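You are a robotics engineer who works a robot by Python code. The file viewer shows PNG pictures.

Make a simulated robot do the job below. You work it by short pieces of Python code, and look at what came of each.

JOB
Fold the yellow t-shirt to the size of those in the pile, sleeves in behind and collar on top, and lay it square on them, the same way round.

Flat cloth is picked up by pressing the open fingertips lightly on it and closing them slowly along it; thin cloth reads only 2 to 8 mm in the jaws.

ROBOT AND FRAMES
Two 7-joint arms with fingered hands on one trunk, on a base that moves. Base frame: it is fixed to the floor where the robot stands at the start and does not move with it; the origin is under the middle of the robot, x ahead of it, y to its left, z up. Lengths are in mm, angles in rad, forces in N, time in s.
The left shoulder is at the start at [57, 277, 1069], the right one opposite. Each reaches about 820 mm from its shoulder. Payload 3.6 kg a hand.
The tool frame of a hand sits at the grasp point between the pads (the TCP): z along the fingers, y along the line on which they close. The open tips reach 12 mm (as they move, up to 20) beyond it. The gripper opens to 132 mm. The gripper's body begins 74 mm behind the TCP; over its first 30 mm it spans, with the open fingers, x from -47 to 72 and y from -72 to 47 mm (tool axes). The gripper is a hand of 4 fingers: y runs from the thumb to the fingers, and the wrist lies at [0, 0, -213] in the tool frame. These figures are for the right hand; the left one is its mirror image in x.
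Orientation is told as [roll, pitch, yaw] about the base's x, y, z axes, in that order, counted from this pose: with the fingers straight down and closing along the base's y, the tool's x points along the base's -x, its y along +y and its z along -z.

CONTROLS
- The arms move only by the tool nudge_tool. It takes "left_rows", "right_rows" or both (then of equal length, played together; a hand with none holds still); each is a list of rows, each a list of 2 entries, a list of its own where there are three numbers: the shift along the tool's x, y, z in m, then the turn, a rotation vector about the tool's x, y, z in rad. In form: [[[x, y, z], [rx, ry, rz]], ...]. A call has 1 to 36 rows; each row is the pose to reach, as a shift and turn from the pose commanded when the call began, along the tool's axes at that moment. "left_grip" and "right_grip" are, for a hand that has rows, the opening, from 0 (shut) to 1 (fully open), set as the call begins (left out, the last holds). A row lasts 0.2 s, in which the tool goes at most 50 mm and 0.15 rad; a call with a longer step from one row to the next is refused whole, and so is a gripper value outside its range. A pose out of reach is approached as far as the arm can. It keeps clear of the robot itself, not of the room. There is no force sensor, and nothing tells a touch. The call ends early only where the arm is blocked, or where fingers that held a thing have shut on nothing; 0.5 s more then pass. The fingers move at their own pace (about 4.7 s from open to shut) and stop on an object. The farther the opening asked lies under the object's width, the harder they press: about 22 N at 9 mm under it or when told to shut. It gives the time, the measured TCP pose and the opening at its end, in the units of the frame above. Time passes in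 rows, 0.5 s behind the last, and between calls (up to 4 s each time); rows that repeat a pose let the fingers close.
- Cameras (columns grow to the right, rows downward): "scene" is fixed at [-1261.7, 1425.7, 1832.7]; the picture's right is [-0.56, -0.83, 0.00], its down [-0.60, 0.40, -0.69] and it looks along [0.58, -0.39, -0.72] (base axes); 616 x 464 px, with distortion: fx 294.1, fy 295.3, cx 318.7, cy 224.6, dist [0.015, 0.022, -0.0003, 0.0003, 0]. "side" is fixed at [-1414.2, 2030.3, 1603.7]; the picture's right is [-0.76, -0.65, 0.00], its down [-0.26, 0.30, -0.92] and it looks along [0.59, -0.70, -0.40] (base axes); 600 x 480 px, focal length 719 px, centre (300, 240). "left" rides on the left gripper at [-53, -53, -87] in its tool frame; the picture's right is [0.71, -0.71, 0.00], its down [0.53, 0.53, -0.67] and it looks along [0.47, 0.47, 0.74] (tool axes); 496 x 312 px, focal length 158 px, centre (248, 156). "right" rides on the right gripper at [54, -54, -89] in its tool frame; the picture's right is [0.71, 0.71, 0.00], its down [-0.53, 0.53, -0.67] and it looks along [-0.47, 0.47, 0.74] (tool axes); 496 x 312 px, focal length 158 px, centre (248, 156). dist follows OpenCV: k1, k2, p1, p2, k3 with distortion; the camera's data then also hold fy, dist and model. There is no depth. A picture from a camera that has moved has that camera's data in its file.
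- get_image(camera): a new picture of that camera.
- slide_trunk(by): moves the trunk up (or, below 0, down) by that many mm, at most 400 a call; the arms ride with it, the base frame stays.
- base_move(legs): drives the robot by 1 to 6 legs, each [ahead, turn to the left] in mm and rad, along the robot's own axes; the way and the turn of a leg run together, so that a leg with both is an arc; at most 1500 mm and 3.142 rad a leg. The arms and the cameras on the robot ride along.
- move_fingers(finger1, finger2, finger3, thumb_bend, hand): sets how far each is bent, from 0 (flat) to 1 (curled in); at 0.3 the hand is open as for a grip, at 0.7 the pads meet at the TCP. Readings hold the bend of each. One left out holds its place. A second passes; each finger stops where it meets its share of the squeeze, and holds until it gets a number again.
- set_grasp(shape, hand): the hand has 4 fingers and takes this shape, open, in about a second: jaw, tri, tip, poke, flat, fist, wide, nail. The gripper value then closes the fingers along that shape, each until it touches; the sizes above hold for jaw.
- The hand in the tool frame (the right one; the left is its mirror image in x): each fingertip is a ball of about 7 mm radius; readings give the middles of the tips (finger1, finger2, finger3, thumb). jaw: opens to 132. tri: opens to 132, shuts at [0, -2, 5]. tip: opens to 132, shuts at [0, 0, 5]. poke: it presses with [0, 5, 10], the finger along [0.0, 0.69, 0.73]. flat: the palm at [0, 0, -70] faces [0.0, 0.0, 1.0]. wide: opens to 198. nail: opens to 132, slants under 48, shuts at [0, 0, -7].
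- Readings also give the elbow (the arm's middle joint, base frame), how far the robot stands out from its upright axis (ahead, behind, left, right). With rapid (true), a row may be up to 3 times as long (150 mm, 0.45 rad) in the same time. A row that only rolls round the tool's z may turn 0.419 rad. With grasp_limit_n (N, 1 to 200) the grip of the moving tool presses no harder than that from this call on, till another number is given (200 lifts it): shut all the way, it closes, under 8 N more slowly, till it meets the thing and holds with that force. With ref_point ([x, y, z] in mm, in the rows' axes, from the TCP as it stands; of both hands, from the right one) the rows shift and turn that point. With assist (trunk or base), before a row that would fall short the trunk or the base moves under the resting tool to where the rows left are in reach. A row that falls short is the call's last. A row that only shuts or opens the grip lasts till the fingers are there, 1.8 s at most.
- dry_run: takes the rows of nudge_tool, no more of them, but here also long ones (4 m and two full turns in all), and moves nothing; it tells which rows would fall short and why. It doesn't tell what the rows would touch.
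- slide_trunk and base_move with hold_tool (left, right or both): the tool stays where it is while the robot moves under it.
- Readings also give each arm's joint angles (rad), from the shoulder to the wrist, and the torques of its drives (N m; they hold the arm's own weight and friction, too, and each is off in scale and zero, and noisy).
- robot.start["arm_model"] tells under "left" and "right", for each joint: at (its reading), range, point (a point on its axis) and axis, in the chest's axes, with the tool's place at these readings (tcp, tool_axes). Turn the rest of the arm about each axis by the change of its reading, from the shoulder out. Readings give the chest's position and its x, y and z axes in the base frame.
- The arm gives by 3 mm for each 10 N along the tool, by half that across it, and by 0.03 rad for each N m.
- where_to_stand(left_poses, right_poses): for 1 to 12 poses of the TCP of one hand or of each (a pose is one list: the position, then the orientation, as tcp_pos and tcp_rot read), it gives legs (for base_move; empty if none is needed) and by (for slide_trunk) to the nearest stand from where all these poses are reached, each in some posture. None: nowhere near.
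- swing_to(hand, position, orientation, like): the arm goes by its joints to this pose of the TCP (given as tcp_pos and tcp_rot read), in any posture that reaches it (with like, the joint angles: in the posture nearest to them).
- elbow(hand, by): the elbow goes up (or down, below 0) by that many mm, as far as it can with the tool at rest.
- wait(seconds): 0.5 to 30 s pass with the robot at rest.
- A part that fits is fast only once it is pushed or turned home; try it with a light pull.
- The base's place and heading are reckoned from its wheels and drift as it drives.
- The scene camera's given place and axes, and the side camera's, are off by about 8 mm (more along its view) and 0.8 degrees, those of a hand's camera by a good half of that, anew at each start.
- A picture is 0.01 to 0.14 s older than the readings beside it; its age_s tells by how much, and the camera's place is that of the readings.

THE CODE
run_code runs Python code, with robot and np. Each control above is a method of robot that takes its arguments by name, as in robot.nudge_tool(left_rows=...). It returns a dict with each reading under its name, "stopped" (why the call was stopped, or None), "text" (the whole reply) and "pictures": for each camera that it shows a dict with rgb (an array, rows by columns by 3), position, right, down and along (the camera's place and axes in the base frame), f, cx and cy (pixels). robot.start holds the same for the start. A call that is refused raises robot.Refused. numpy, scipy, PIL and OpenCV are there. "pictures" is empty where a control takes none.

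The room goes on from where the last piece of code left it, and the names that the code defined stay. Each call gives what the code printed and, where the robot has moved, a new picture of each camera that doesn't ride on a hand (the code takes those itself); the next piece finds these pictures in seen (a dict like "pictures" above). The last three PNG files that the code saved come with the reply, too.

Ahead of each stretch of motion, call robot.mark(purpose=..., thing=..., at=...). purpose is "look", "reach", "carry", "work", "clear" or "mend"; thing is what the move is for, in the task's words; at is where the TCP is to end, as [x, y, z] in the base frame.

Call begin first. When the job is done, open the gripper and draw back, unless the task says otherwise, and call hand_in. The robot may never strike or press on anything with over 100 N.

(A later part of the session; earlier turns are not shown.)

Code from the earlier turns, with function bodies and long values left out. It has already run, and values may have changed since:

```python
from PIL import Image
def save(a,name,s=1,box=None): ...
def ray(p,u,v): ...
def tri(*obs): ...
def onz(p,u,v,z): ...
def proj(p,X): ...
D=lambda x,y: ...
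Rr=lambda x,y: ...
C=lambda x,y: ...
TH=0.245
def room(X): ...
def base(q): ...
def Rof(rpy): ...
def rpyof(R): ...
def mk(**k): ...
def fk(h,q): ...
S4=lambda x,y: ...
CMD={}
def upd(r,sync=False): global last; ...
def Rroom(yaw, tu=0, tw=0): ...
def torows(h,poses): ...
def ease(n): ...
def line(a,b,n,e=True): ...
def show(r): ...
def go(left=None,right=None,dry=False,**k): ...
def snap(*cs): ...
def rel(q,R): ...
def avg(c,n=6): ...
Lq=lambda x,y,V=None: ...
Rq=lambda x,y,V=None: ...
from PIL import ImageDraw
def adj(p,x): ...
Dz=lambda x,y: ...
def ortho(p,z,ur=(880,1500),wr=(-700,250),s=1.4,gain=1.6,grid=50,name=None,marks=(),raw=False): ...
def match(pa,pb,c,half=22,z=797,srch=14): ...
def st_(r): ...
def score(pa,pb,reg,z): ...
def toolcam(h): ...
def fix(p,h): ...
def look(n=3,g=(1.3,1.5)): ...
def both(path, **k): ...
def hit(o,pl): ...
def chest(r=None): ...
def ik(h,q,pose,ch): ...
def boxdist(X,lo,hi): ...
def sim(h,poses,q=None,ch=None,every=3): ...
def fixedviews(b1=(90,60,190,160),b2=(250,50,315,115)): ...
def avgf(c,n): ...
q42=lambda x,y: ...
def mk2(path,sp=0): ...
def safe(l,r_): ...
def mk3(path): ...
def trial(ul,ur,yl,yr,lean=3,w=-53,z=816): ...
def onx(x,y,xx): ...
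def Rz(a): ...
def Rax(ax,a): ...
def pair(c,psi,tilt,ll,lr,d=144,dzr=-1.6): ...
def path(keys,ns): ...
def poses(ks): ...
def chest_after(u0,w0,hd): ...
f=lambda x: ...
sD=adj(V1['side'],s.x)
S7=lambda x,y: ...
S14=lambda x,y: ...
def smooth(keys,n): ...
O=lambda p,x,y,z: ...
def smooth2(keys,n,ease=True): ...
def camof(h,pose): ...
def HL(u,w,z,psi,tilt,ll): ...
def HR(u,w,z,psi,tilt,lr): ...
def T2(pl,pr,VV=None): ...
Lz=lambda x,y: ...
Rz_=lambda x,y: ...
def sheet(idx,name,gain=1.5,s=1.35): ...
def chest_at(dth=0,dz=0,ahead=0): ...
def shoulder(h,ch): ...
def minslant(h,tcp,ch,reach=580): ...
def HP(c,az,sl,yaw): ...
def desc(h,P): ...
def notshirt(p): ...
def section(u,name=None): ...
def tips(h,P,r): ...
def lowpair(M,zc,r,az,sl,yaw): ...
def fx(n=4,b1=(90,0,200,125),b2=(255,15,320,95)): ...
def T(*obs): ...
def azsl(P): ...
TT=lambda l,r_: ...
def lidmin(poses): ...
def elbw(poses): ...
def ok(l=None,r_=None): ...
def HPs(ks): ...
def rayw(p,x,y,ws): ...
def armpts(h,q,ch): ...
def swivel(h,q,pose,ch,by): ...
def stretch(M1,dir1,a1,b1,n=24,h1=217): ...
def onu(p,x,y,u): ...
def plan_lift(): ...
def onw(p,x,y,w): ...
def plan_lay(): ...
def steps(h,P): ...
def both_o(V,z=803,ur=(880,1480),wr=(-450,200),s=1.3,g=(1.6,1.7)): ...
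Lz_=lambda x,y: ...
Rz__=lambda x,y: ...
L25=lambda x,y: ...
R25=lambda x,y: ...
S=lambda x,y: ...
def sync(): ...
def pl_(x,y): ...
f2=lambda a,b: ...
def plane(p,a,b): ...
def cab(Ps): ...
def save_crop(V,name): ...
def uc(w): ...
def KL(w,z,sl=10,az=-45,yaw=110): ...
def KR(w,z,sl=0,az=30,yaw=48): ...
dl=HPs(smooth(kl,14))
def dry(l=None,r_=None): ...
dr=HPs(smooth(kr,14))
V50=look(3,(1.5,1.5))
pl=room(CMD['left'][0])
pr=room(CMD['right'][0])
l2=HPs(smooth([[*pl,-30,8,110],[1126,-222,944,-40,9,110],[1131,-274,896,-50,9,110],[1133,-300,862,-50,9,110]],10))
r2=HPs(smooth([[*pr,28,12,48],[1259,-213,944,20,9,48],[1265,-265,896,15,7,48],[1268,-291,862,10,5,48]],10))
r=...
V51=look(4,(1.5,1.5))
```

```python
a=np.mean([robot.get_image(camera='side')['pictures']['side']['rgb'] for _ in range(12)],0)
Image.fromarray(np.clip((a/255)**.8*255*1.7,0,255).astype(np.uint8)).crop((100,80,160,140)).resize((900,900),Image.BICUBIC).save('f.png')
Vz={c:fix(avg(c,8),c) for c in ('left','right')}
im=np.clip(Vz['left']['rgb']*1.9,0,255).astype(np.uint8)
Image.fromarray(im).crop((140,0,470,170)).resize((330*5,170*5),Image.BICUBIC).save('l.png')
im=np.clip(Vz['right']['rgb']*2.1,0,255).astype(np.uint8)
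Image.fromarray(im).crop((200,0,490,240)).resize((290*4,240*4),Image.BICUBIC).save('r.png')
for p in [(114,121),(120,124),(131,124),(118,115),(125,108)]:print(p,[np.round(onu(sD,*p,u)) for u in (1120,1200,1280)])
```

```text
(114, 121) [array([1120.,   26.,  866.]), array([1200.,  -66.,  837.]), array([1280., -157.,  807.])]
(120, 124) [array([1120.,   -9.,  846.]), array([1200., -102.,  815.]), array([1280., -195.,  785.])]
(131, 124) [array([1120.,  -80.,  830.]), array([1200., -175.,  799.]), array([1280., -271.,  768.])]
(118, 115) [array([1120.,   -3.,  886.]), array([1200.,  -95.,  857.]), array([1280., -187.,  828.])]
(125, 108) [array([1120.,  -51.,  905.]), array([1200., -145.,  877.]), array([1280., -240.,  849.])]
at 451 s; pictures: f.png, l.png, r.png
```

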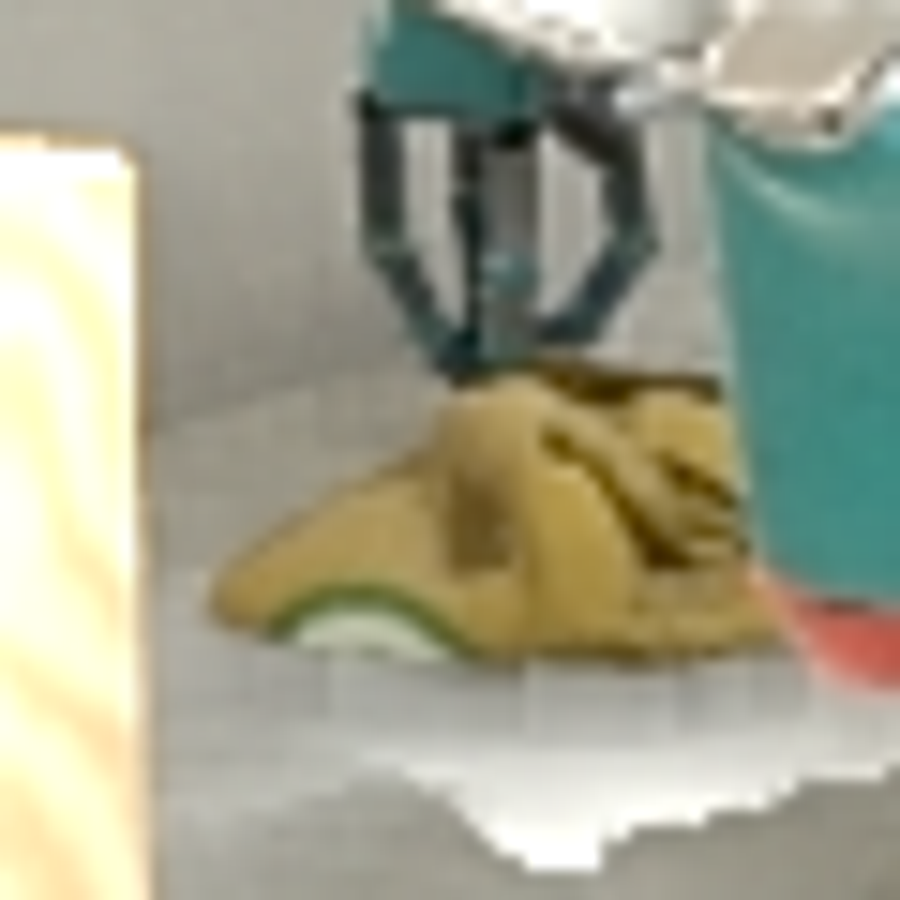

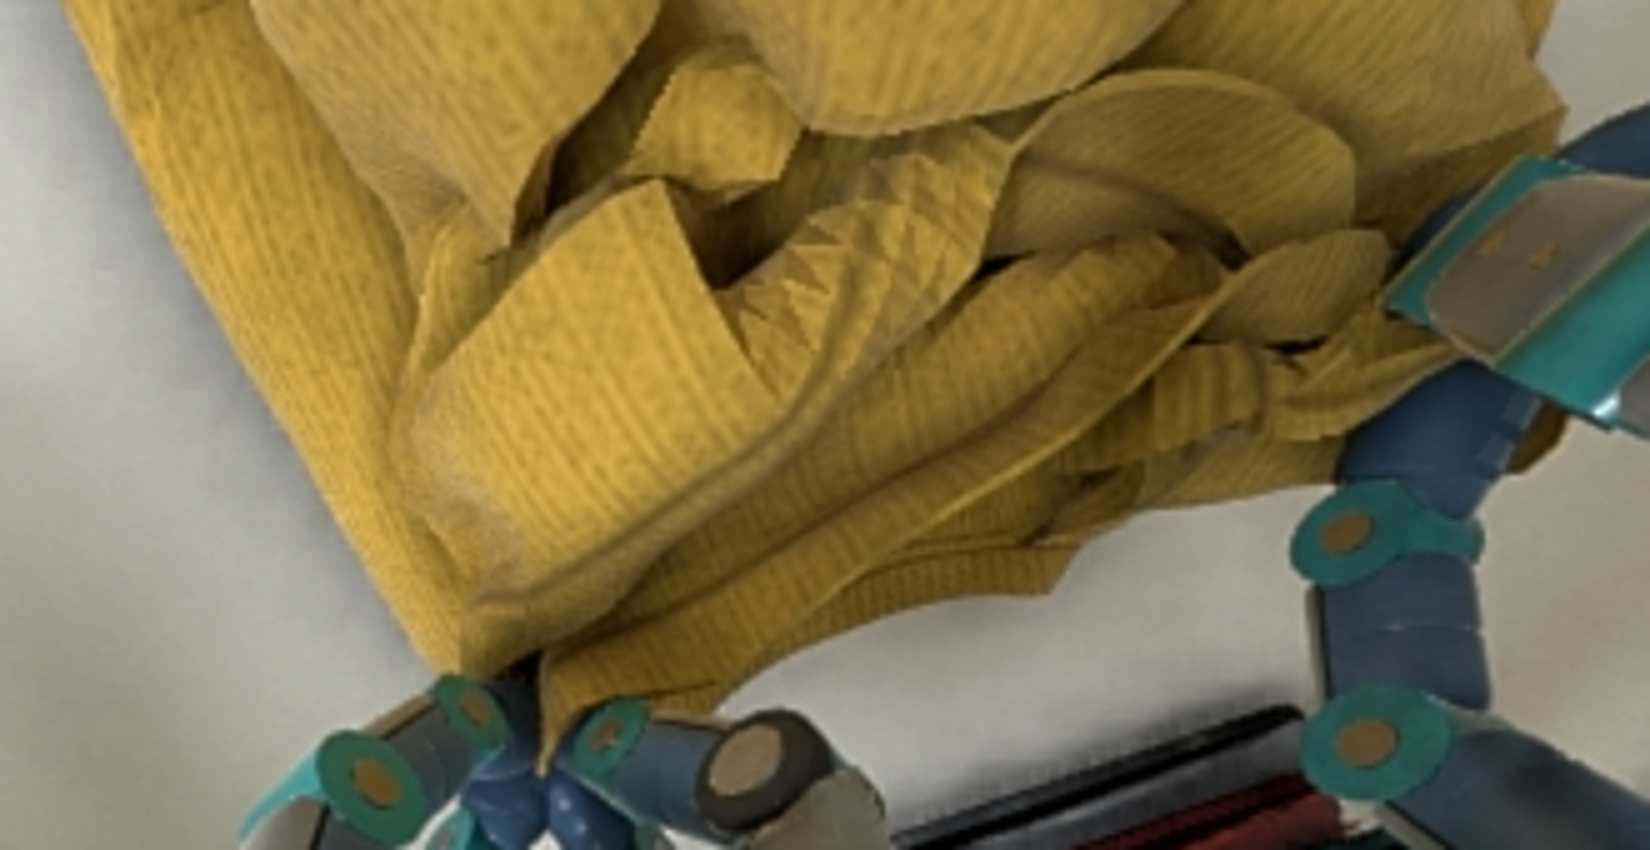

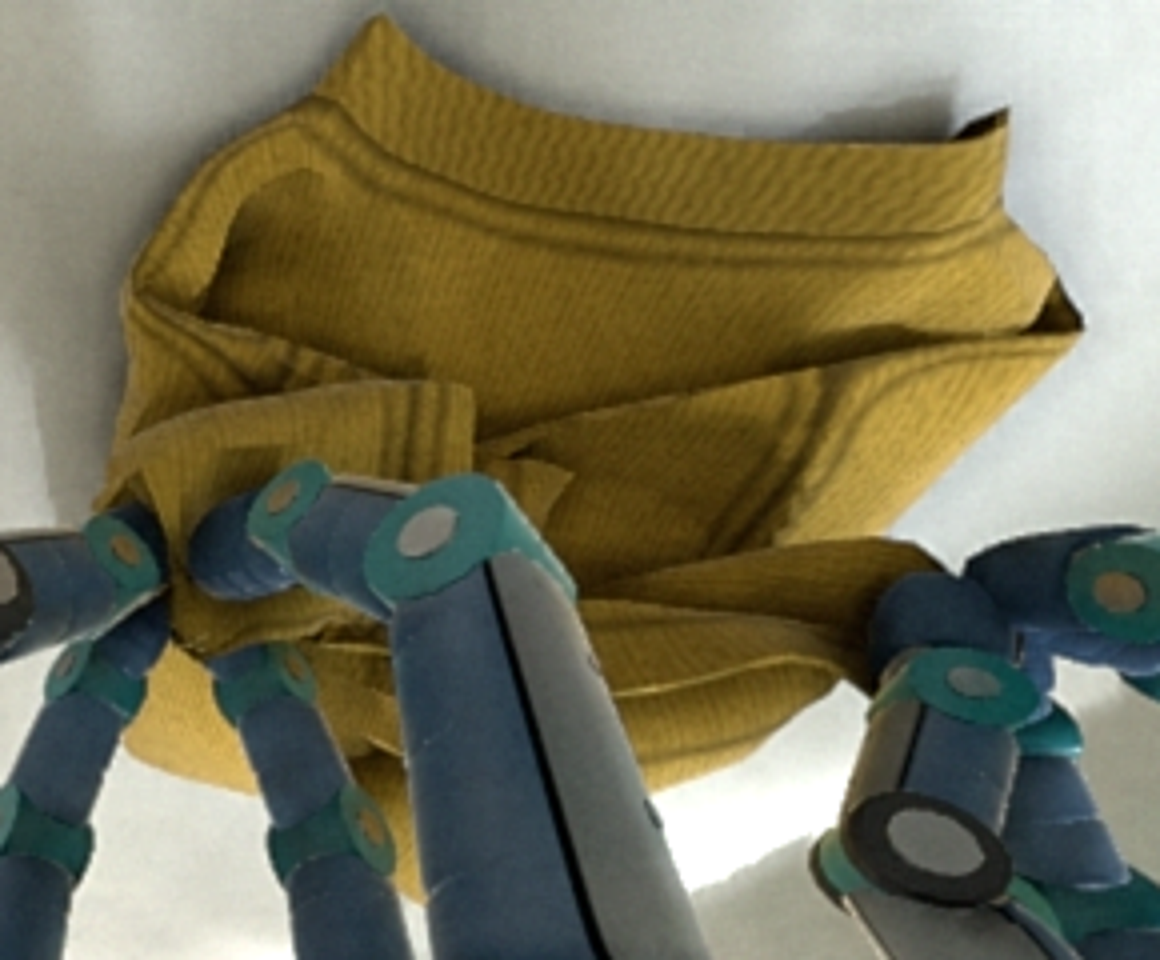

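```python
l1=line(CMD['left'],HP([1127,-303,838],-50,6,110),4);r1=line(CMD['right'],HP([1272,-294,838],10,4,48),4)
robot.mark(purpose='work',thing='lay the hem of the yellow t-shirt on its shoulders',at=r1[-1][0].tolist())
kl=[[1127,-303,z,-50,6,110] for z in (838,839,841,844,848)]+smooth([[1127,-303,848,-50,6,110],[1125,-290,900,-55,8,113],[1140,-225,940,-70,10,120]],9)
kr=[[1272,-294,z,10,4,48] for z in (838,839,841,844,848)]+smooth([[1272,-294,848,10,4,48],[1276,-300,895,10,7,48],[1282,-312,930,10,10,48]],9)
l2=HPs(kl);r2=HPs(kr)
if ok(l1+l2,r1+r2):
    r=go(l1,r1)
    robot.mark(purpose='clear',thing='hem of the yellow t-shirt',at=r2[-1][0].tolist())
    r=go(l2,r2,left_grip=0.33,right_grip=0.33)
V52=look(5,(1.7,1.7))
both_o(V52,825,(1050,1350),(-420,-70),2.3,(1.7,1.9))
```

```text
reach True lid 120 relbow -467
t 452.1 stopped None
left [1126.7 -302.8  838.6] cmd [1127. -303.  838.] rot [ -2.3   5.7 109.8] w 0.8 elbow [1100.2  -19.3 1164.1] q [ 1.85  0.11 -1.76  1.23 -1.3   1.06  2.02]
right [1272.  -293.9  838.9] cmd [1272. -294.  838.] rot [-2.6 -3.1 48.2] w 3.5 elbow [1009.  -433.5 1114. ] q [ 1.6   0.33 -1.56  0.92  1.71 -1.28 -1.79]
t 456.0 stopped None
left [1139.7 -225.   940.5] cmd [1140. -225.  940.] rot [  1.6   9.8 119.9] w 43.3 elbow [1125.9   83.4 1244.9] q [ 1.99  0.52 -1.7   1.66 -1.25  1.05  2.23]
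right [1281.8 -311.7  930.7] cmd [1282. -312.  930.] rot [-6.2 -7.7 48.6] w 44.1 elbow [ 997.8 -465.9 1169. ] q [ 1.73  0.49 -1.52  1.07  1.74 -1.3  -1.75]
at 456 s; pictures: scene, side, l.png, r.png, o.png
```

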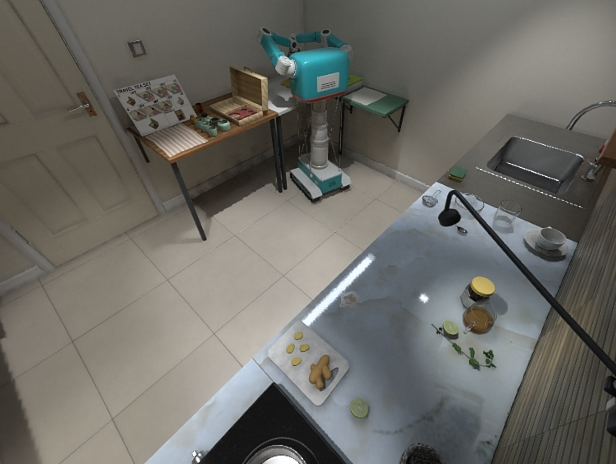

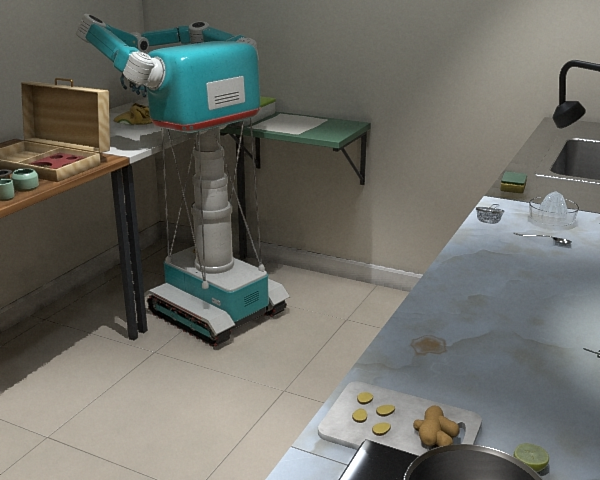

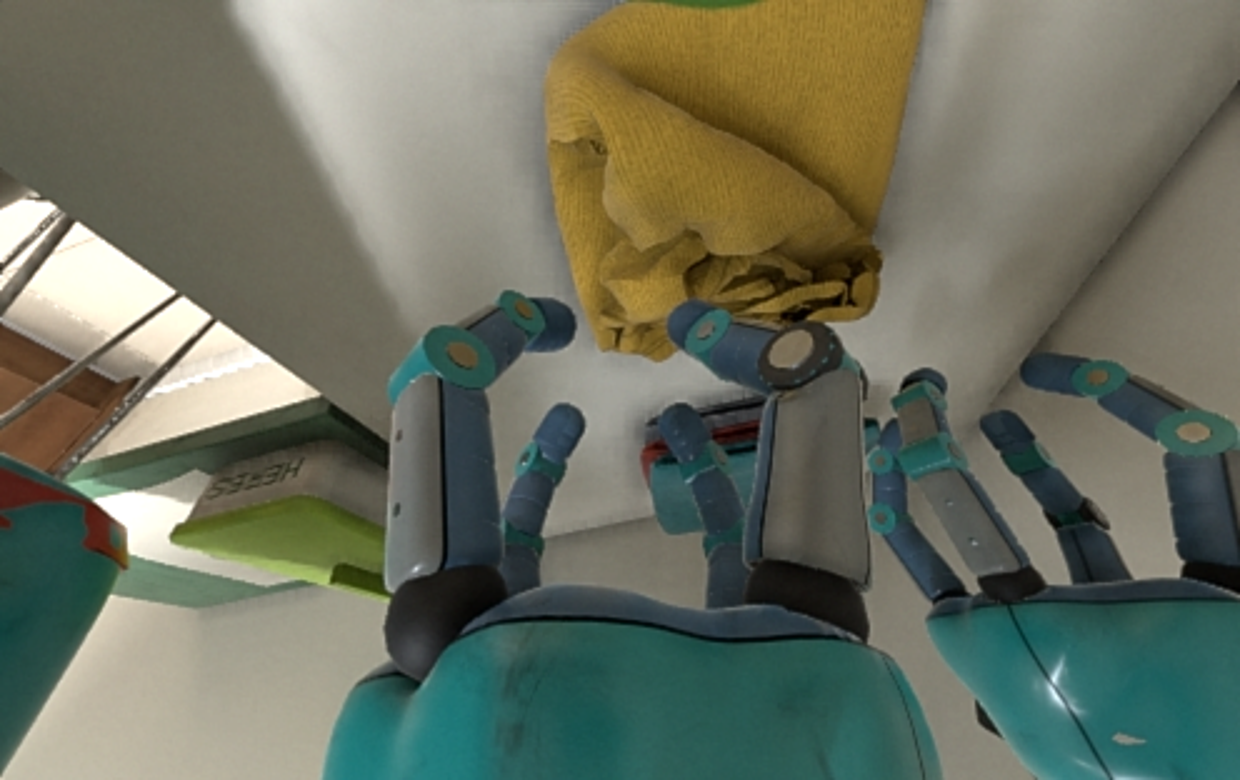

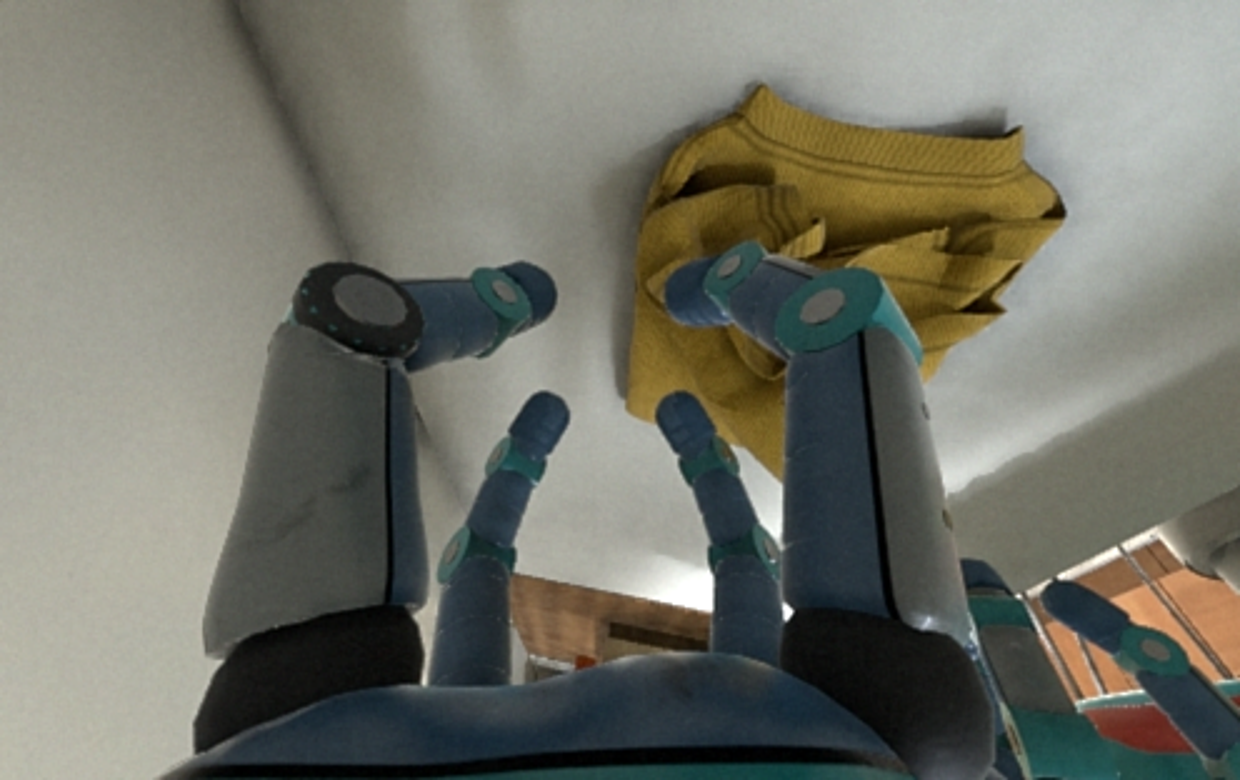

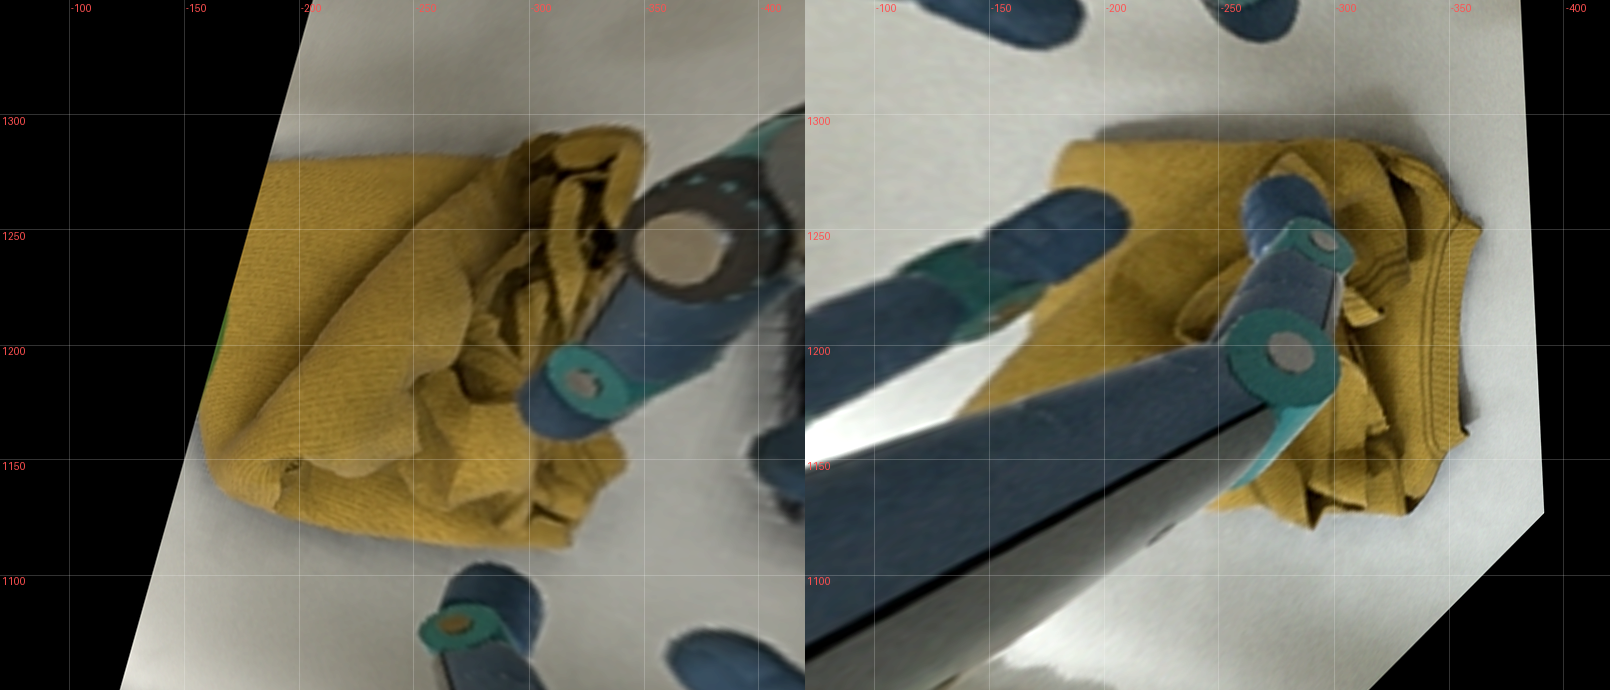

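```python
V52=look(12,(1.7,1.7))
im=np.clip(V52['left']['rgb']*2.0,0,255).astype(np.uint8)
Image.fromarray(im).crop((205,0,380,155)).resize((175*7,155*7),Image.BICUBIC).save('l.png')
im=np.clip(V52['right']['rgb']*2.3,0,255).astype(np.uint8)
Image.fromarray(im).crop((240,25,440,205)).resize((200*6,180*6),Image.BICUBIC).save('r.png')
a=np.mean([robot.get_image(camera='side')['pictures']['side']['rgb'] for _ in range(12)],0)
Image.fromarray(np.clip((a/255)**.8*255*1.7,0,255).astype(np.uint8)).crop((100,80,160,140)).resize((900,900),Image.BICUBIC).save('f.png')
```

```text
at 456 s; pictures: l.png, r.png, f.png
```

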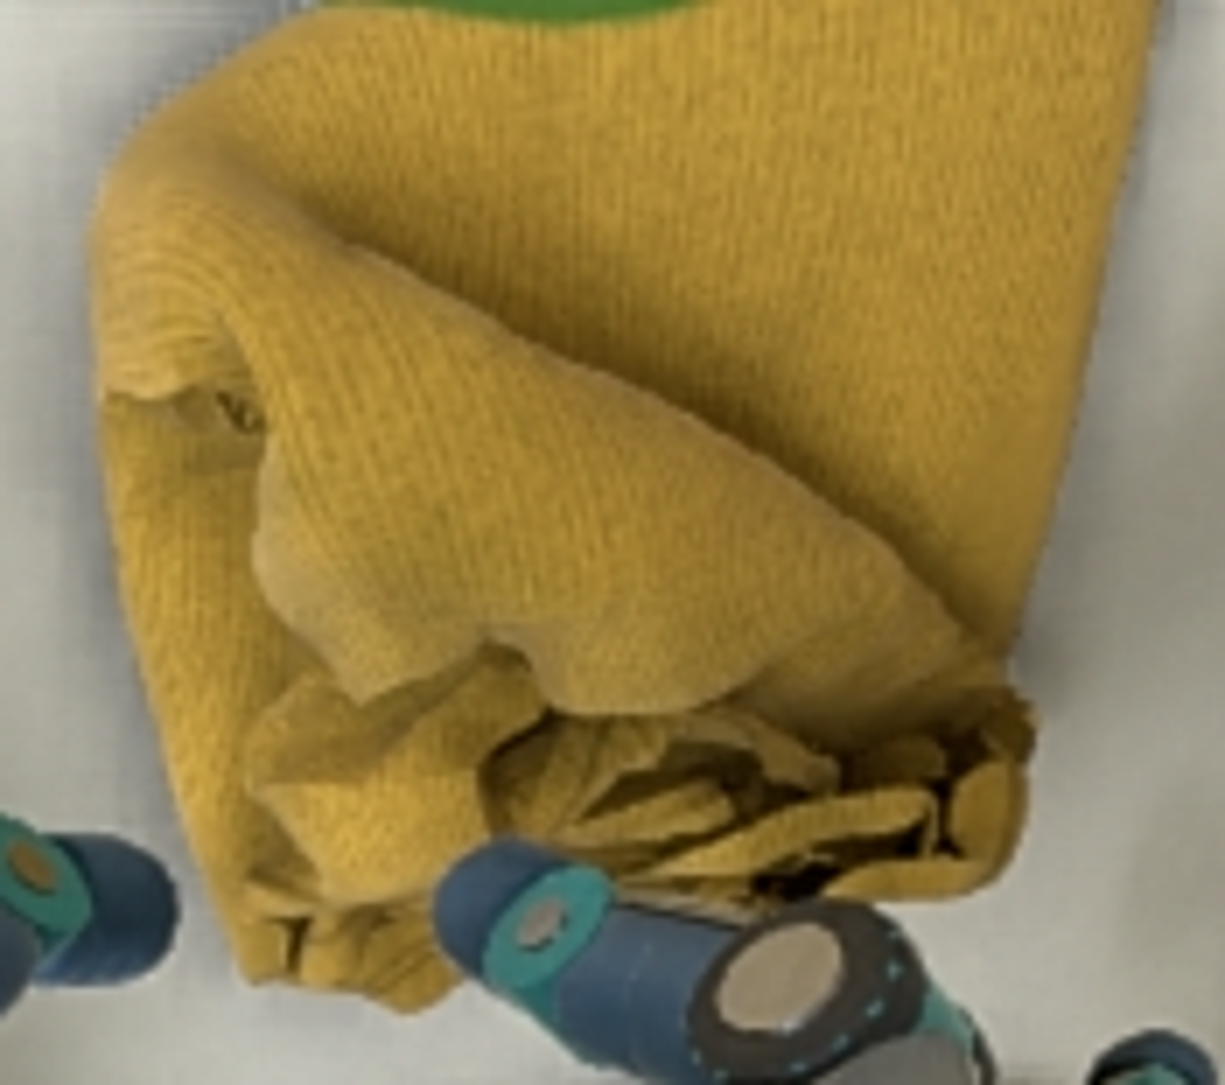

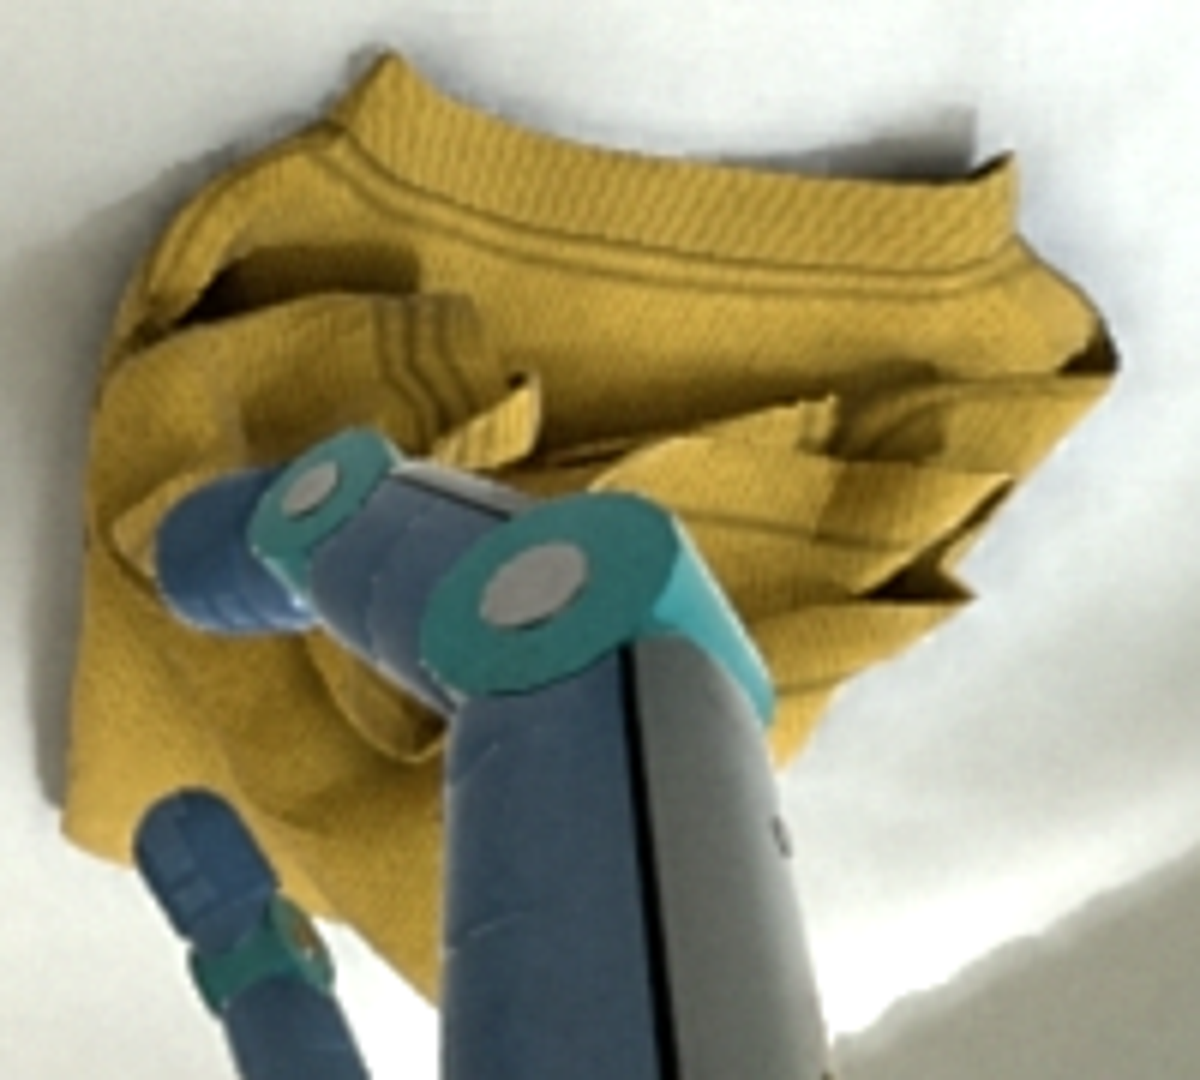

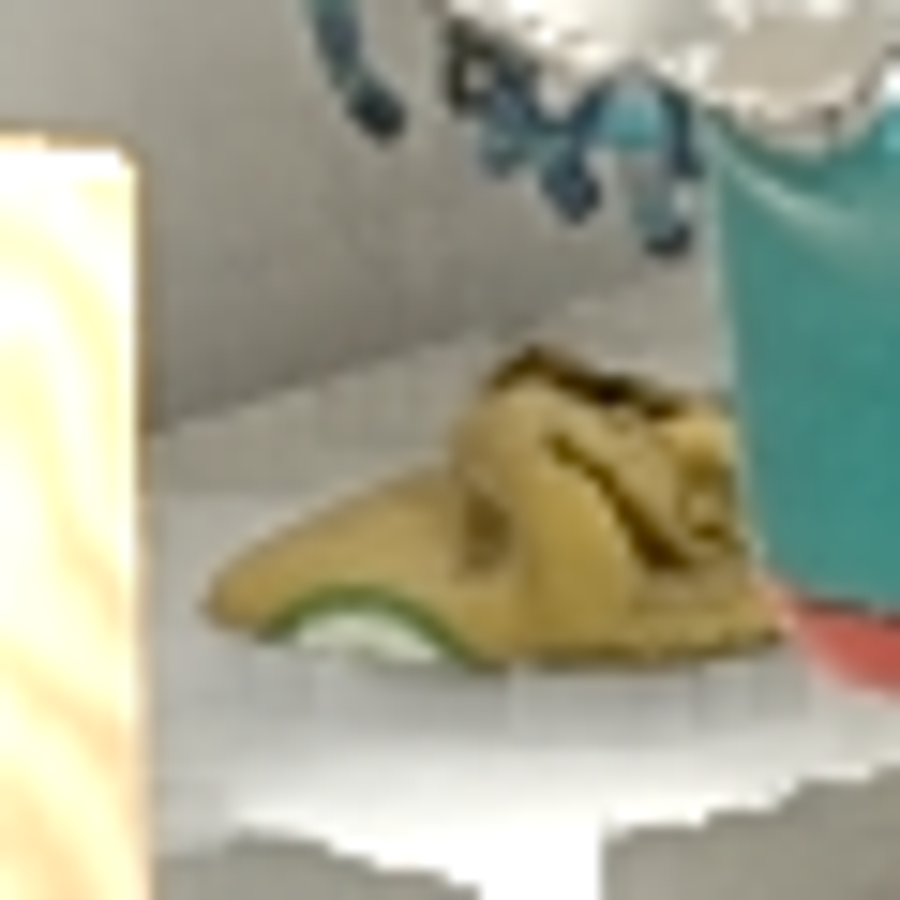

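```python
L,R=V52['left'],V52['right']
im=Image.open('l.png').convert('RGB');d=ImageDraw.Draw(im)
for nm,(x,y),col in [('A',(975,598),'red'),('B',(1015,478),'cyan'),('C',(830,397),'magenta'),('D',(410,760),'white'),('E',(530,375),'lime'),('F',(865,597),'blue')]:
    for z in range(810,880,10):
        X=onz(R,240+x/6,25+y/6,z);uv=proj(L,X[None])[0];px,py=(uv[0]-205)*7,uv[1]*7
        d.ellipse([px-3,py-3,px+3,py+3],fill=col);d.text((px+5,py-5),nm+str(z),fill=col)
    print(nm,[room(onz(R,240+x/6,25+y/6,z)).round() for z in (820,840,860)])
im.save('l.png')
L1=V51['left']
for nm,a,b in [('pleat tip',(665,182),(497,640)),('hump a',(510,245),(365,705)),('corner',(470,610),(330,900))]:
    print(nm,T((L1,140+a[0]/5,a[1]/5),(L,205+b[0]/7,b[1]/7)))
```

```text
A [array([1116., -288.,  820.]), array([1132., -298.,  840.]), array([1149., -308.,  860.])]
B [array([1125., -312.,  820.]), array([1140., -319.,  840.]), array([1156., -327.,  860.])]
C [array([1162., -322.,  820.]), array([1174., -328.,  840.]), array([1185., -334.,  860.])]
D [array([1205., -227.,  820.]), array([1212., -244.,  840.]), array([1219., -260.,  860.])]
E [array([1212., -320.,  820.]), array([1218., -326.,  840.]), array([1224., -333.,  860.])]
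F [array([1134., -286.,  820.]), array([1149., -296.,  840.]), array([1163., -306.,  860.])]
pleat tip (array([1181., -246.,  828.]), [1.2, 1.2])
hump a (array([1157., -238.,  850.]), [1.7, 1.7])
corner (array([1140., -261.,  870.]), [1.5, 1.5])
at 456 s; pictures: l.png
```

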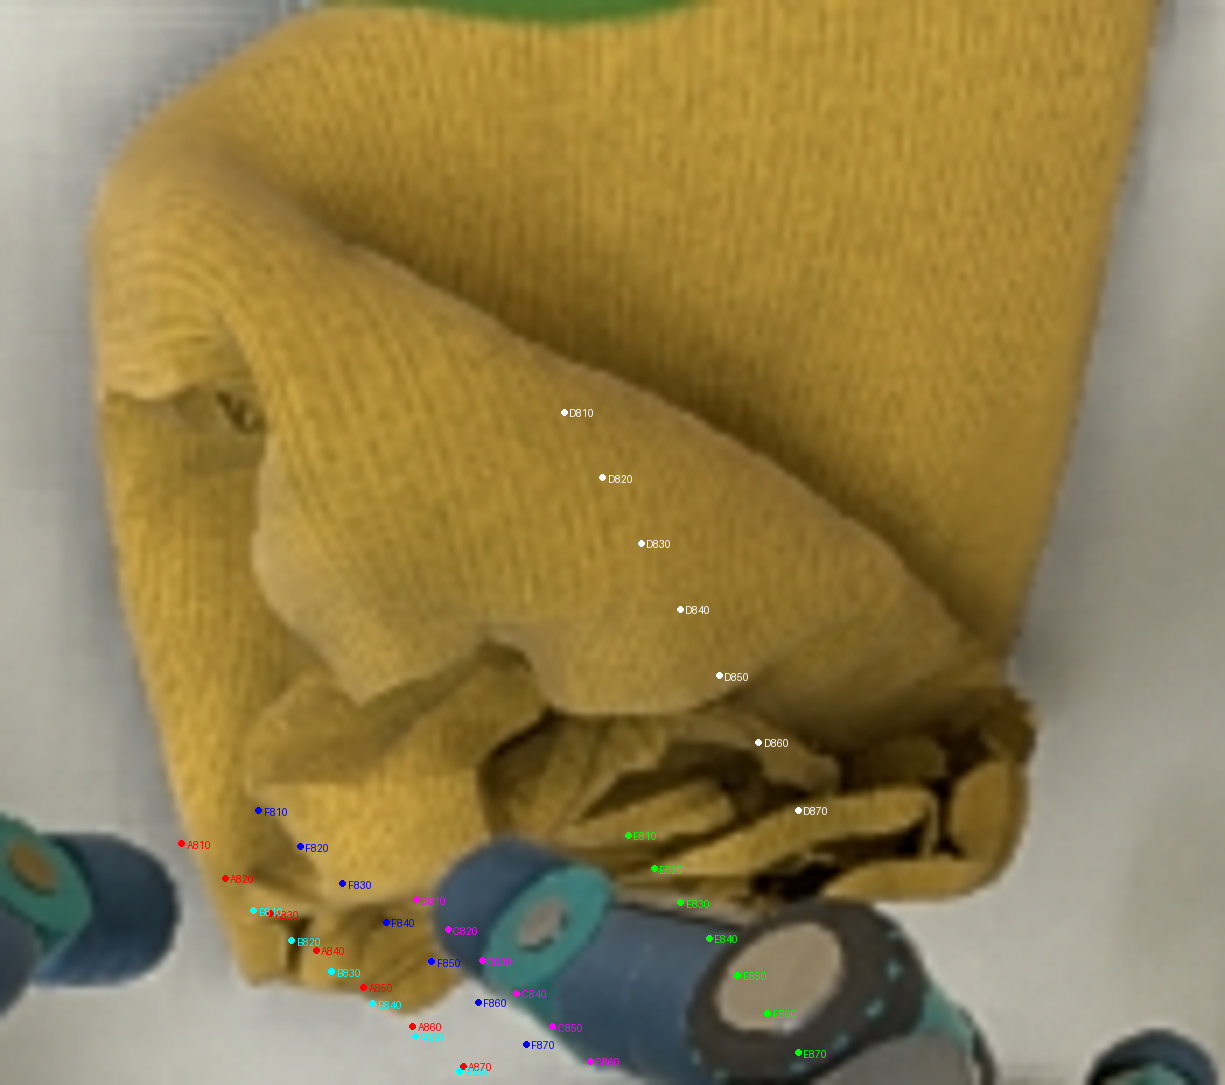

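```python
l1=line(CMD['left'],HP([1158,-278,888],-60,3,122),7)
r1=line(CMD['right'],HP([1305,-322,930],10,10,48),7)
robot.mark(purpose='mend',thing='slack outer layer at the hem of the yellow t-shirt',at=HP([1160,-280,843],0,0,122)[0].tolist())
sim('left',l1+line(l1[-1],HP([1160,-280,843],-60,3,122),3)+[HP([1128,-322,835],-60,5,122)],every=5)
if ok(l1,r1):
    r=go(l1,r1,left_grip=0.3)
V53=look(10,(1.9,1.9))
im=np.clip(V53['left']['rgb']*2.1,0,255).astype(np.uint8)
Image.fromarray(im).crop((150,0,400,200)).resize((250*5,200*5),Image.BICUBIC).save('l.png')
im=np.clip(V53['right']['rgb']*2.3,0,255).astype(np.uint8)
Image.fromarray(im).crop((270,35,470,215)).resize((200*6,180*6),Image.BICUBIC).save('r.png')
```

```text
left 4 q [ 1.92  0.29 -1.72  1.33 -1.2   1.14  2.13] minmargin 0.70 j2 err 0.000 elbow [1118.   24. 1203.] wrist [1146. -250. 1113.] lid 253
left 9 q [ 1.82  0.16 -1.77  1.16 -1.23  1.12  2.08] minmargin 0.56 j2 err 0.000 elbow [1111.   -4. 1159.] wrist [1154. -270. 1056.] lid 261
left 10 q [ 1.83  0.03 -1.76  1.07 -1.24  1.1   2.14] minmargin 0.43 j2 err 0.000 elbow [1089.  -37. 1149.] wrist [1119. -306. 1047.] lid 290
reach True lid 121 relbow -465
t 457.9 stopped None
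left [1158.2 -278.   888.5] cmd [1158. -278.  888.] rot [  0.2   2.9 121.9] w 39.0 elbow [1111.7    5.7 1189. ] q [ 1.89  0.22 -1.72  1.21 -1.18  1.18  2.09]
right [1305.1 -321.8  930.7] cmd [1305. -322.  930.] rot [-6.1 -7.6 48.5] w 44.1 elbow [1004.8 -446.  1159. ] q [ 1.72  0.42 -1.5   0.88  1.74 -1.33 -1.88]
at 458 s; pictures: scene, side, l.png, r.png
```

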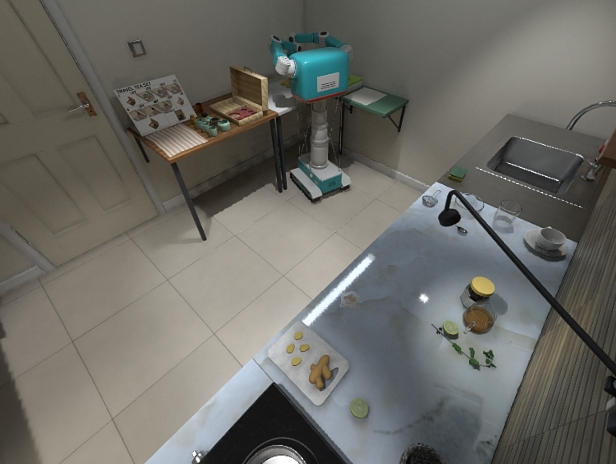

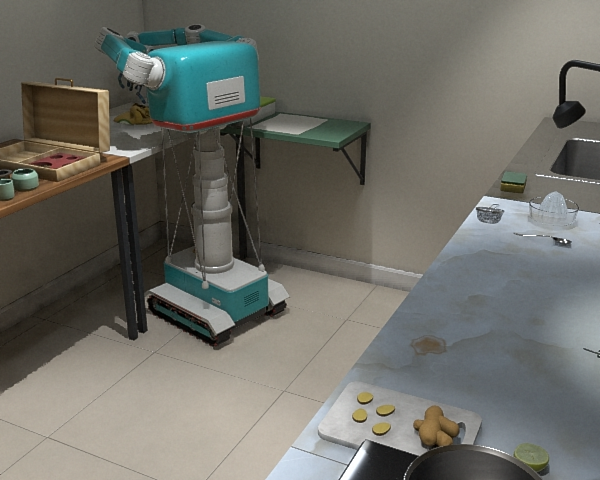

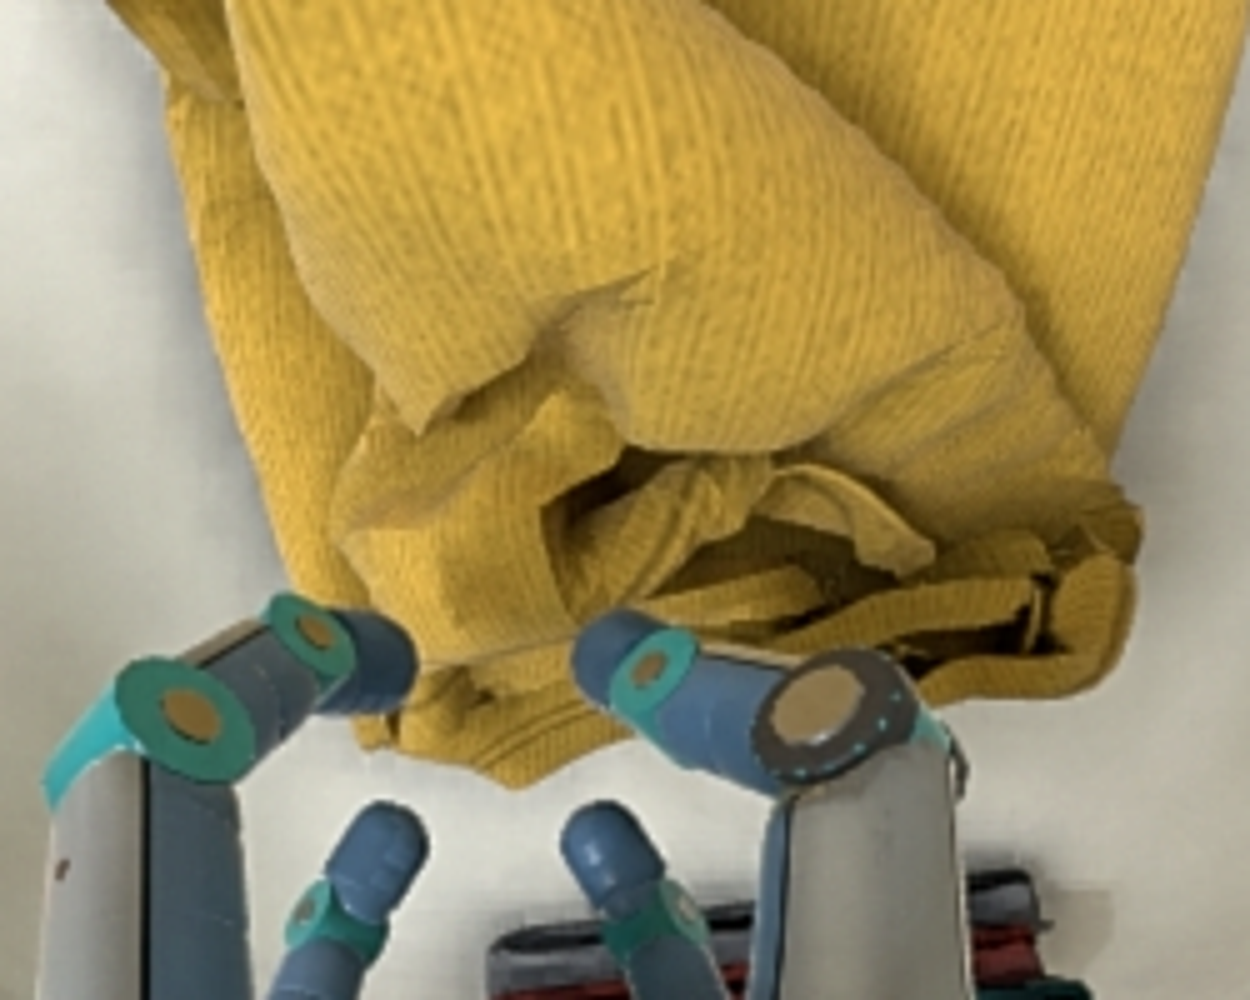

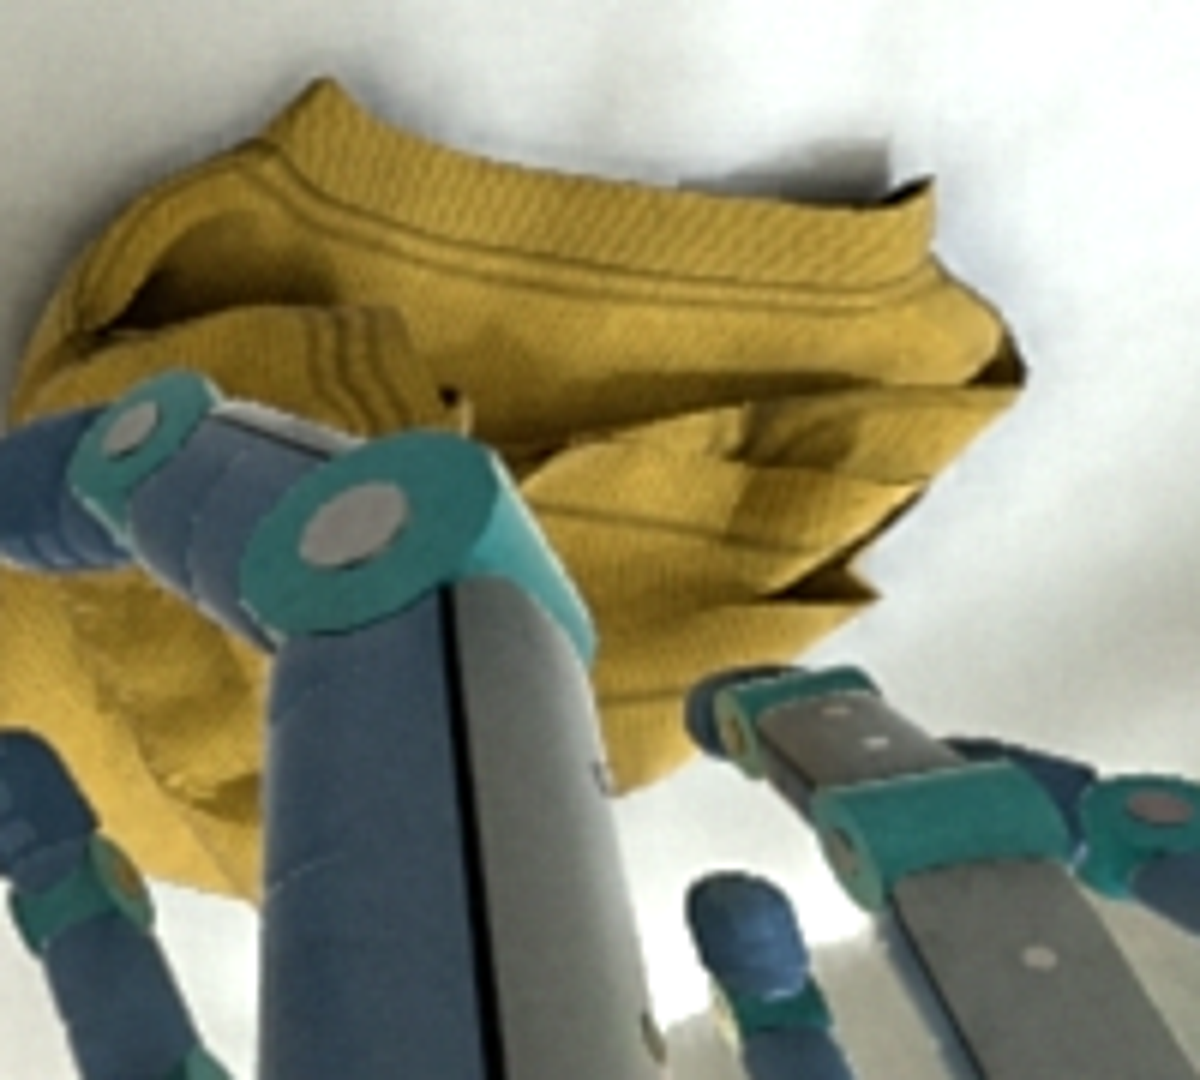

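```python
L2,L3=V52['left'],V53['left']
for nm,a,b in [('hump tip',(360,705),(420,432)),('notch',(497,640),(545,335)),('ridge peak',(500,660),(562,390)),('pleat corner',(480,775),(542,510)),('left corner',(250,780),(340,540)),('hem knot',(668,745),(700,465)),('hem end',(835,770),(932,552)),('hem near',(545,855),(590,628)),('inner',(700,780),(795,567)),('near shoulder',(250,980),(362,748)),('neck tip',(405,1012),(515,790)),('far loop',(930,795),(1030,577)),('far corner',(1020,700),(1125,490))]:
    print(nm,T((L2,205+a[0]/7,a[1]/7),(L3,150+b[0]/5,b[1]/5)))
```

```text
hump tip (array([1155., -239.,  846.]), [0.4, 0.4])
notch (array([1177., -226.,  863.]), [0.1, 0.1])
ridge peak (array([1178., -237.,  850.]), [0.3, 0.3])
pleat corner (array([1172., -250.,  860.]), [0.3, 0.3])
left corner (array([1129., -266.,  819.]), [0.0, 0.0])
hem knot (array([1193., -236.,  886.]), [2.3, 2.3])
hem end (array([1239., -281.,  848.]), [0.2, 0.2])
hem near (array([1178., -265.,  870.]), [2.2, 2.2])
inner (array([1220., -291.,  828.]), [0.7, 0.7])
near shoulder (array([1109., -332.,  809.]), [0.2, 0.2])
neck tip (array([1145., -372.,  796.]), [0.0, 0.0])
far loop (array([1251., -284.,  858.]), [0.3, 0.3])
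far corner (array([1274., -281.,  842.]), [0.3, 0.3])
at 458 s; pictures: none, as the robot has not moved
```

```python
P=HP([1162,-274,843],-60,3,122);print(tips('left',P,26))
l1=line(CMD['left'],P,5)
l2=HPs(smooth([[1162,-274,843,-60,3,122],[1153,-289,862,-60,5,120],[1133,-316,856,-60,8,116]],8))
if ok(l1+l2,None):
    r=go(l1,None)
    r=go([P]*8,None,left_grip=0.0)
    r=go(l2,None)
V54=look(6,(1.9,1.9))
a=np.mean([robot.get_image(camera='side')['pictures']['side']['rgb'] for _ in range(8)],0)
Image.fromarray(np.clip((a/255)**.8*255*1.7,0,255).astype(np.uint8)).crop((100,80,160,140)).resize((900,900),Image.BICUBIC).save('f.png')
```

```text
[[1148. -252.  837.]
 [1140. -288.  838.]
 [1176. -296.  839.]
 [1184. -260.  838.]]
reach True lid 119 relbow 0
t 459.3 stopped None
left [1161.6 -273.9  843.8] cmd [1162. -274.  843.] rot [  0.2   3.  121.9] w 39.0 elbow [1115.1    2.7 1163. ] q [ 1.82  0.19 -1.76  1.19 -1.23  1.12  2.09]
right [1305.1 -322.1  930.9] cmd [1305. -322.  930.] rot [-6.2 -7.6 48.6] w 44.1 elbow [1004.8 -446.  1159. ] q [ 1.72  0.42 -1.5   0.88  1.74 -1.33 -1.88]
t 462.8 stopped None
left [1161.7 -274.   844.1] cmd [1162. -274.  843.] rot [  0.2   3.  121.9] w 0.0 elbow [1115.1    2.7 1163. ] q [ 1.82  0.19 -1.76  1.19 -1.23  1.12  2.09]
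right [1305.1 -322.   930.8] cmd [1305. -322.  930.] rot [-6.2 -7.6 48.6] w 44.1 elbow [1004.8 -446.  1159. ] q [ 1.72  0.42 -1.5   0.88  1.74 -1.33 -1.88]
t 464.9 stopped None
left [1132.4 -316.   856.3] cmd [1133. -316.  856.] rot [ -0.4   7.8 116. ] w 0.0 elbow [1099.1  -19.3 1169.9] q [ 1.87  0.12 -1.74  1.19 -1.27  1.06  2.09]
right [1305.1 -321.9  930.8] cmd [1305. -322.  930.] rot [-6.2 -7.6 48.6] w 44.1 elbow [1004.8 -446.  1159. ] q [ 1.72  0.42 -1.5   0.88  1.74 -1.33 -1.88]
at 465 s; pictures: scene, side, l.png, r.png, f.png
```

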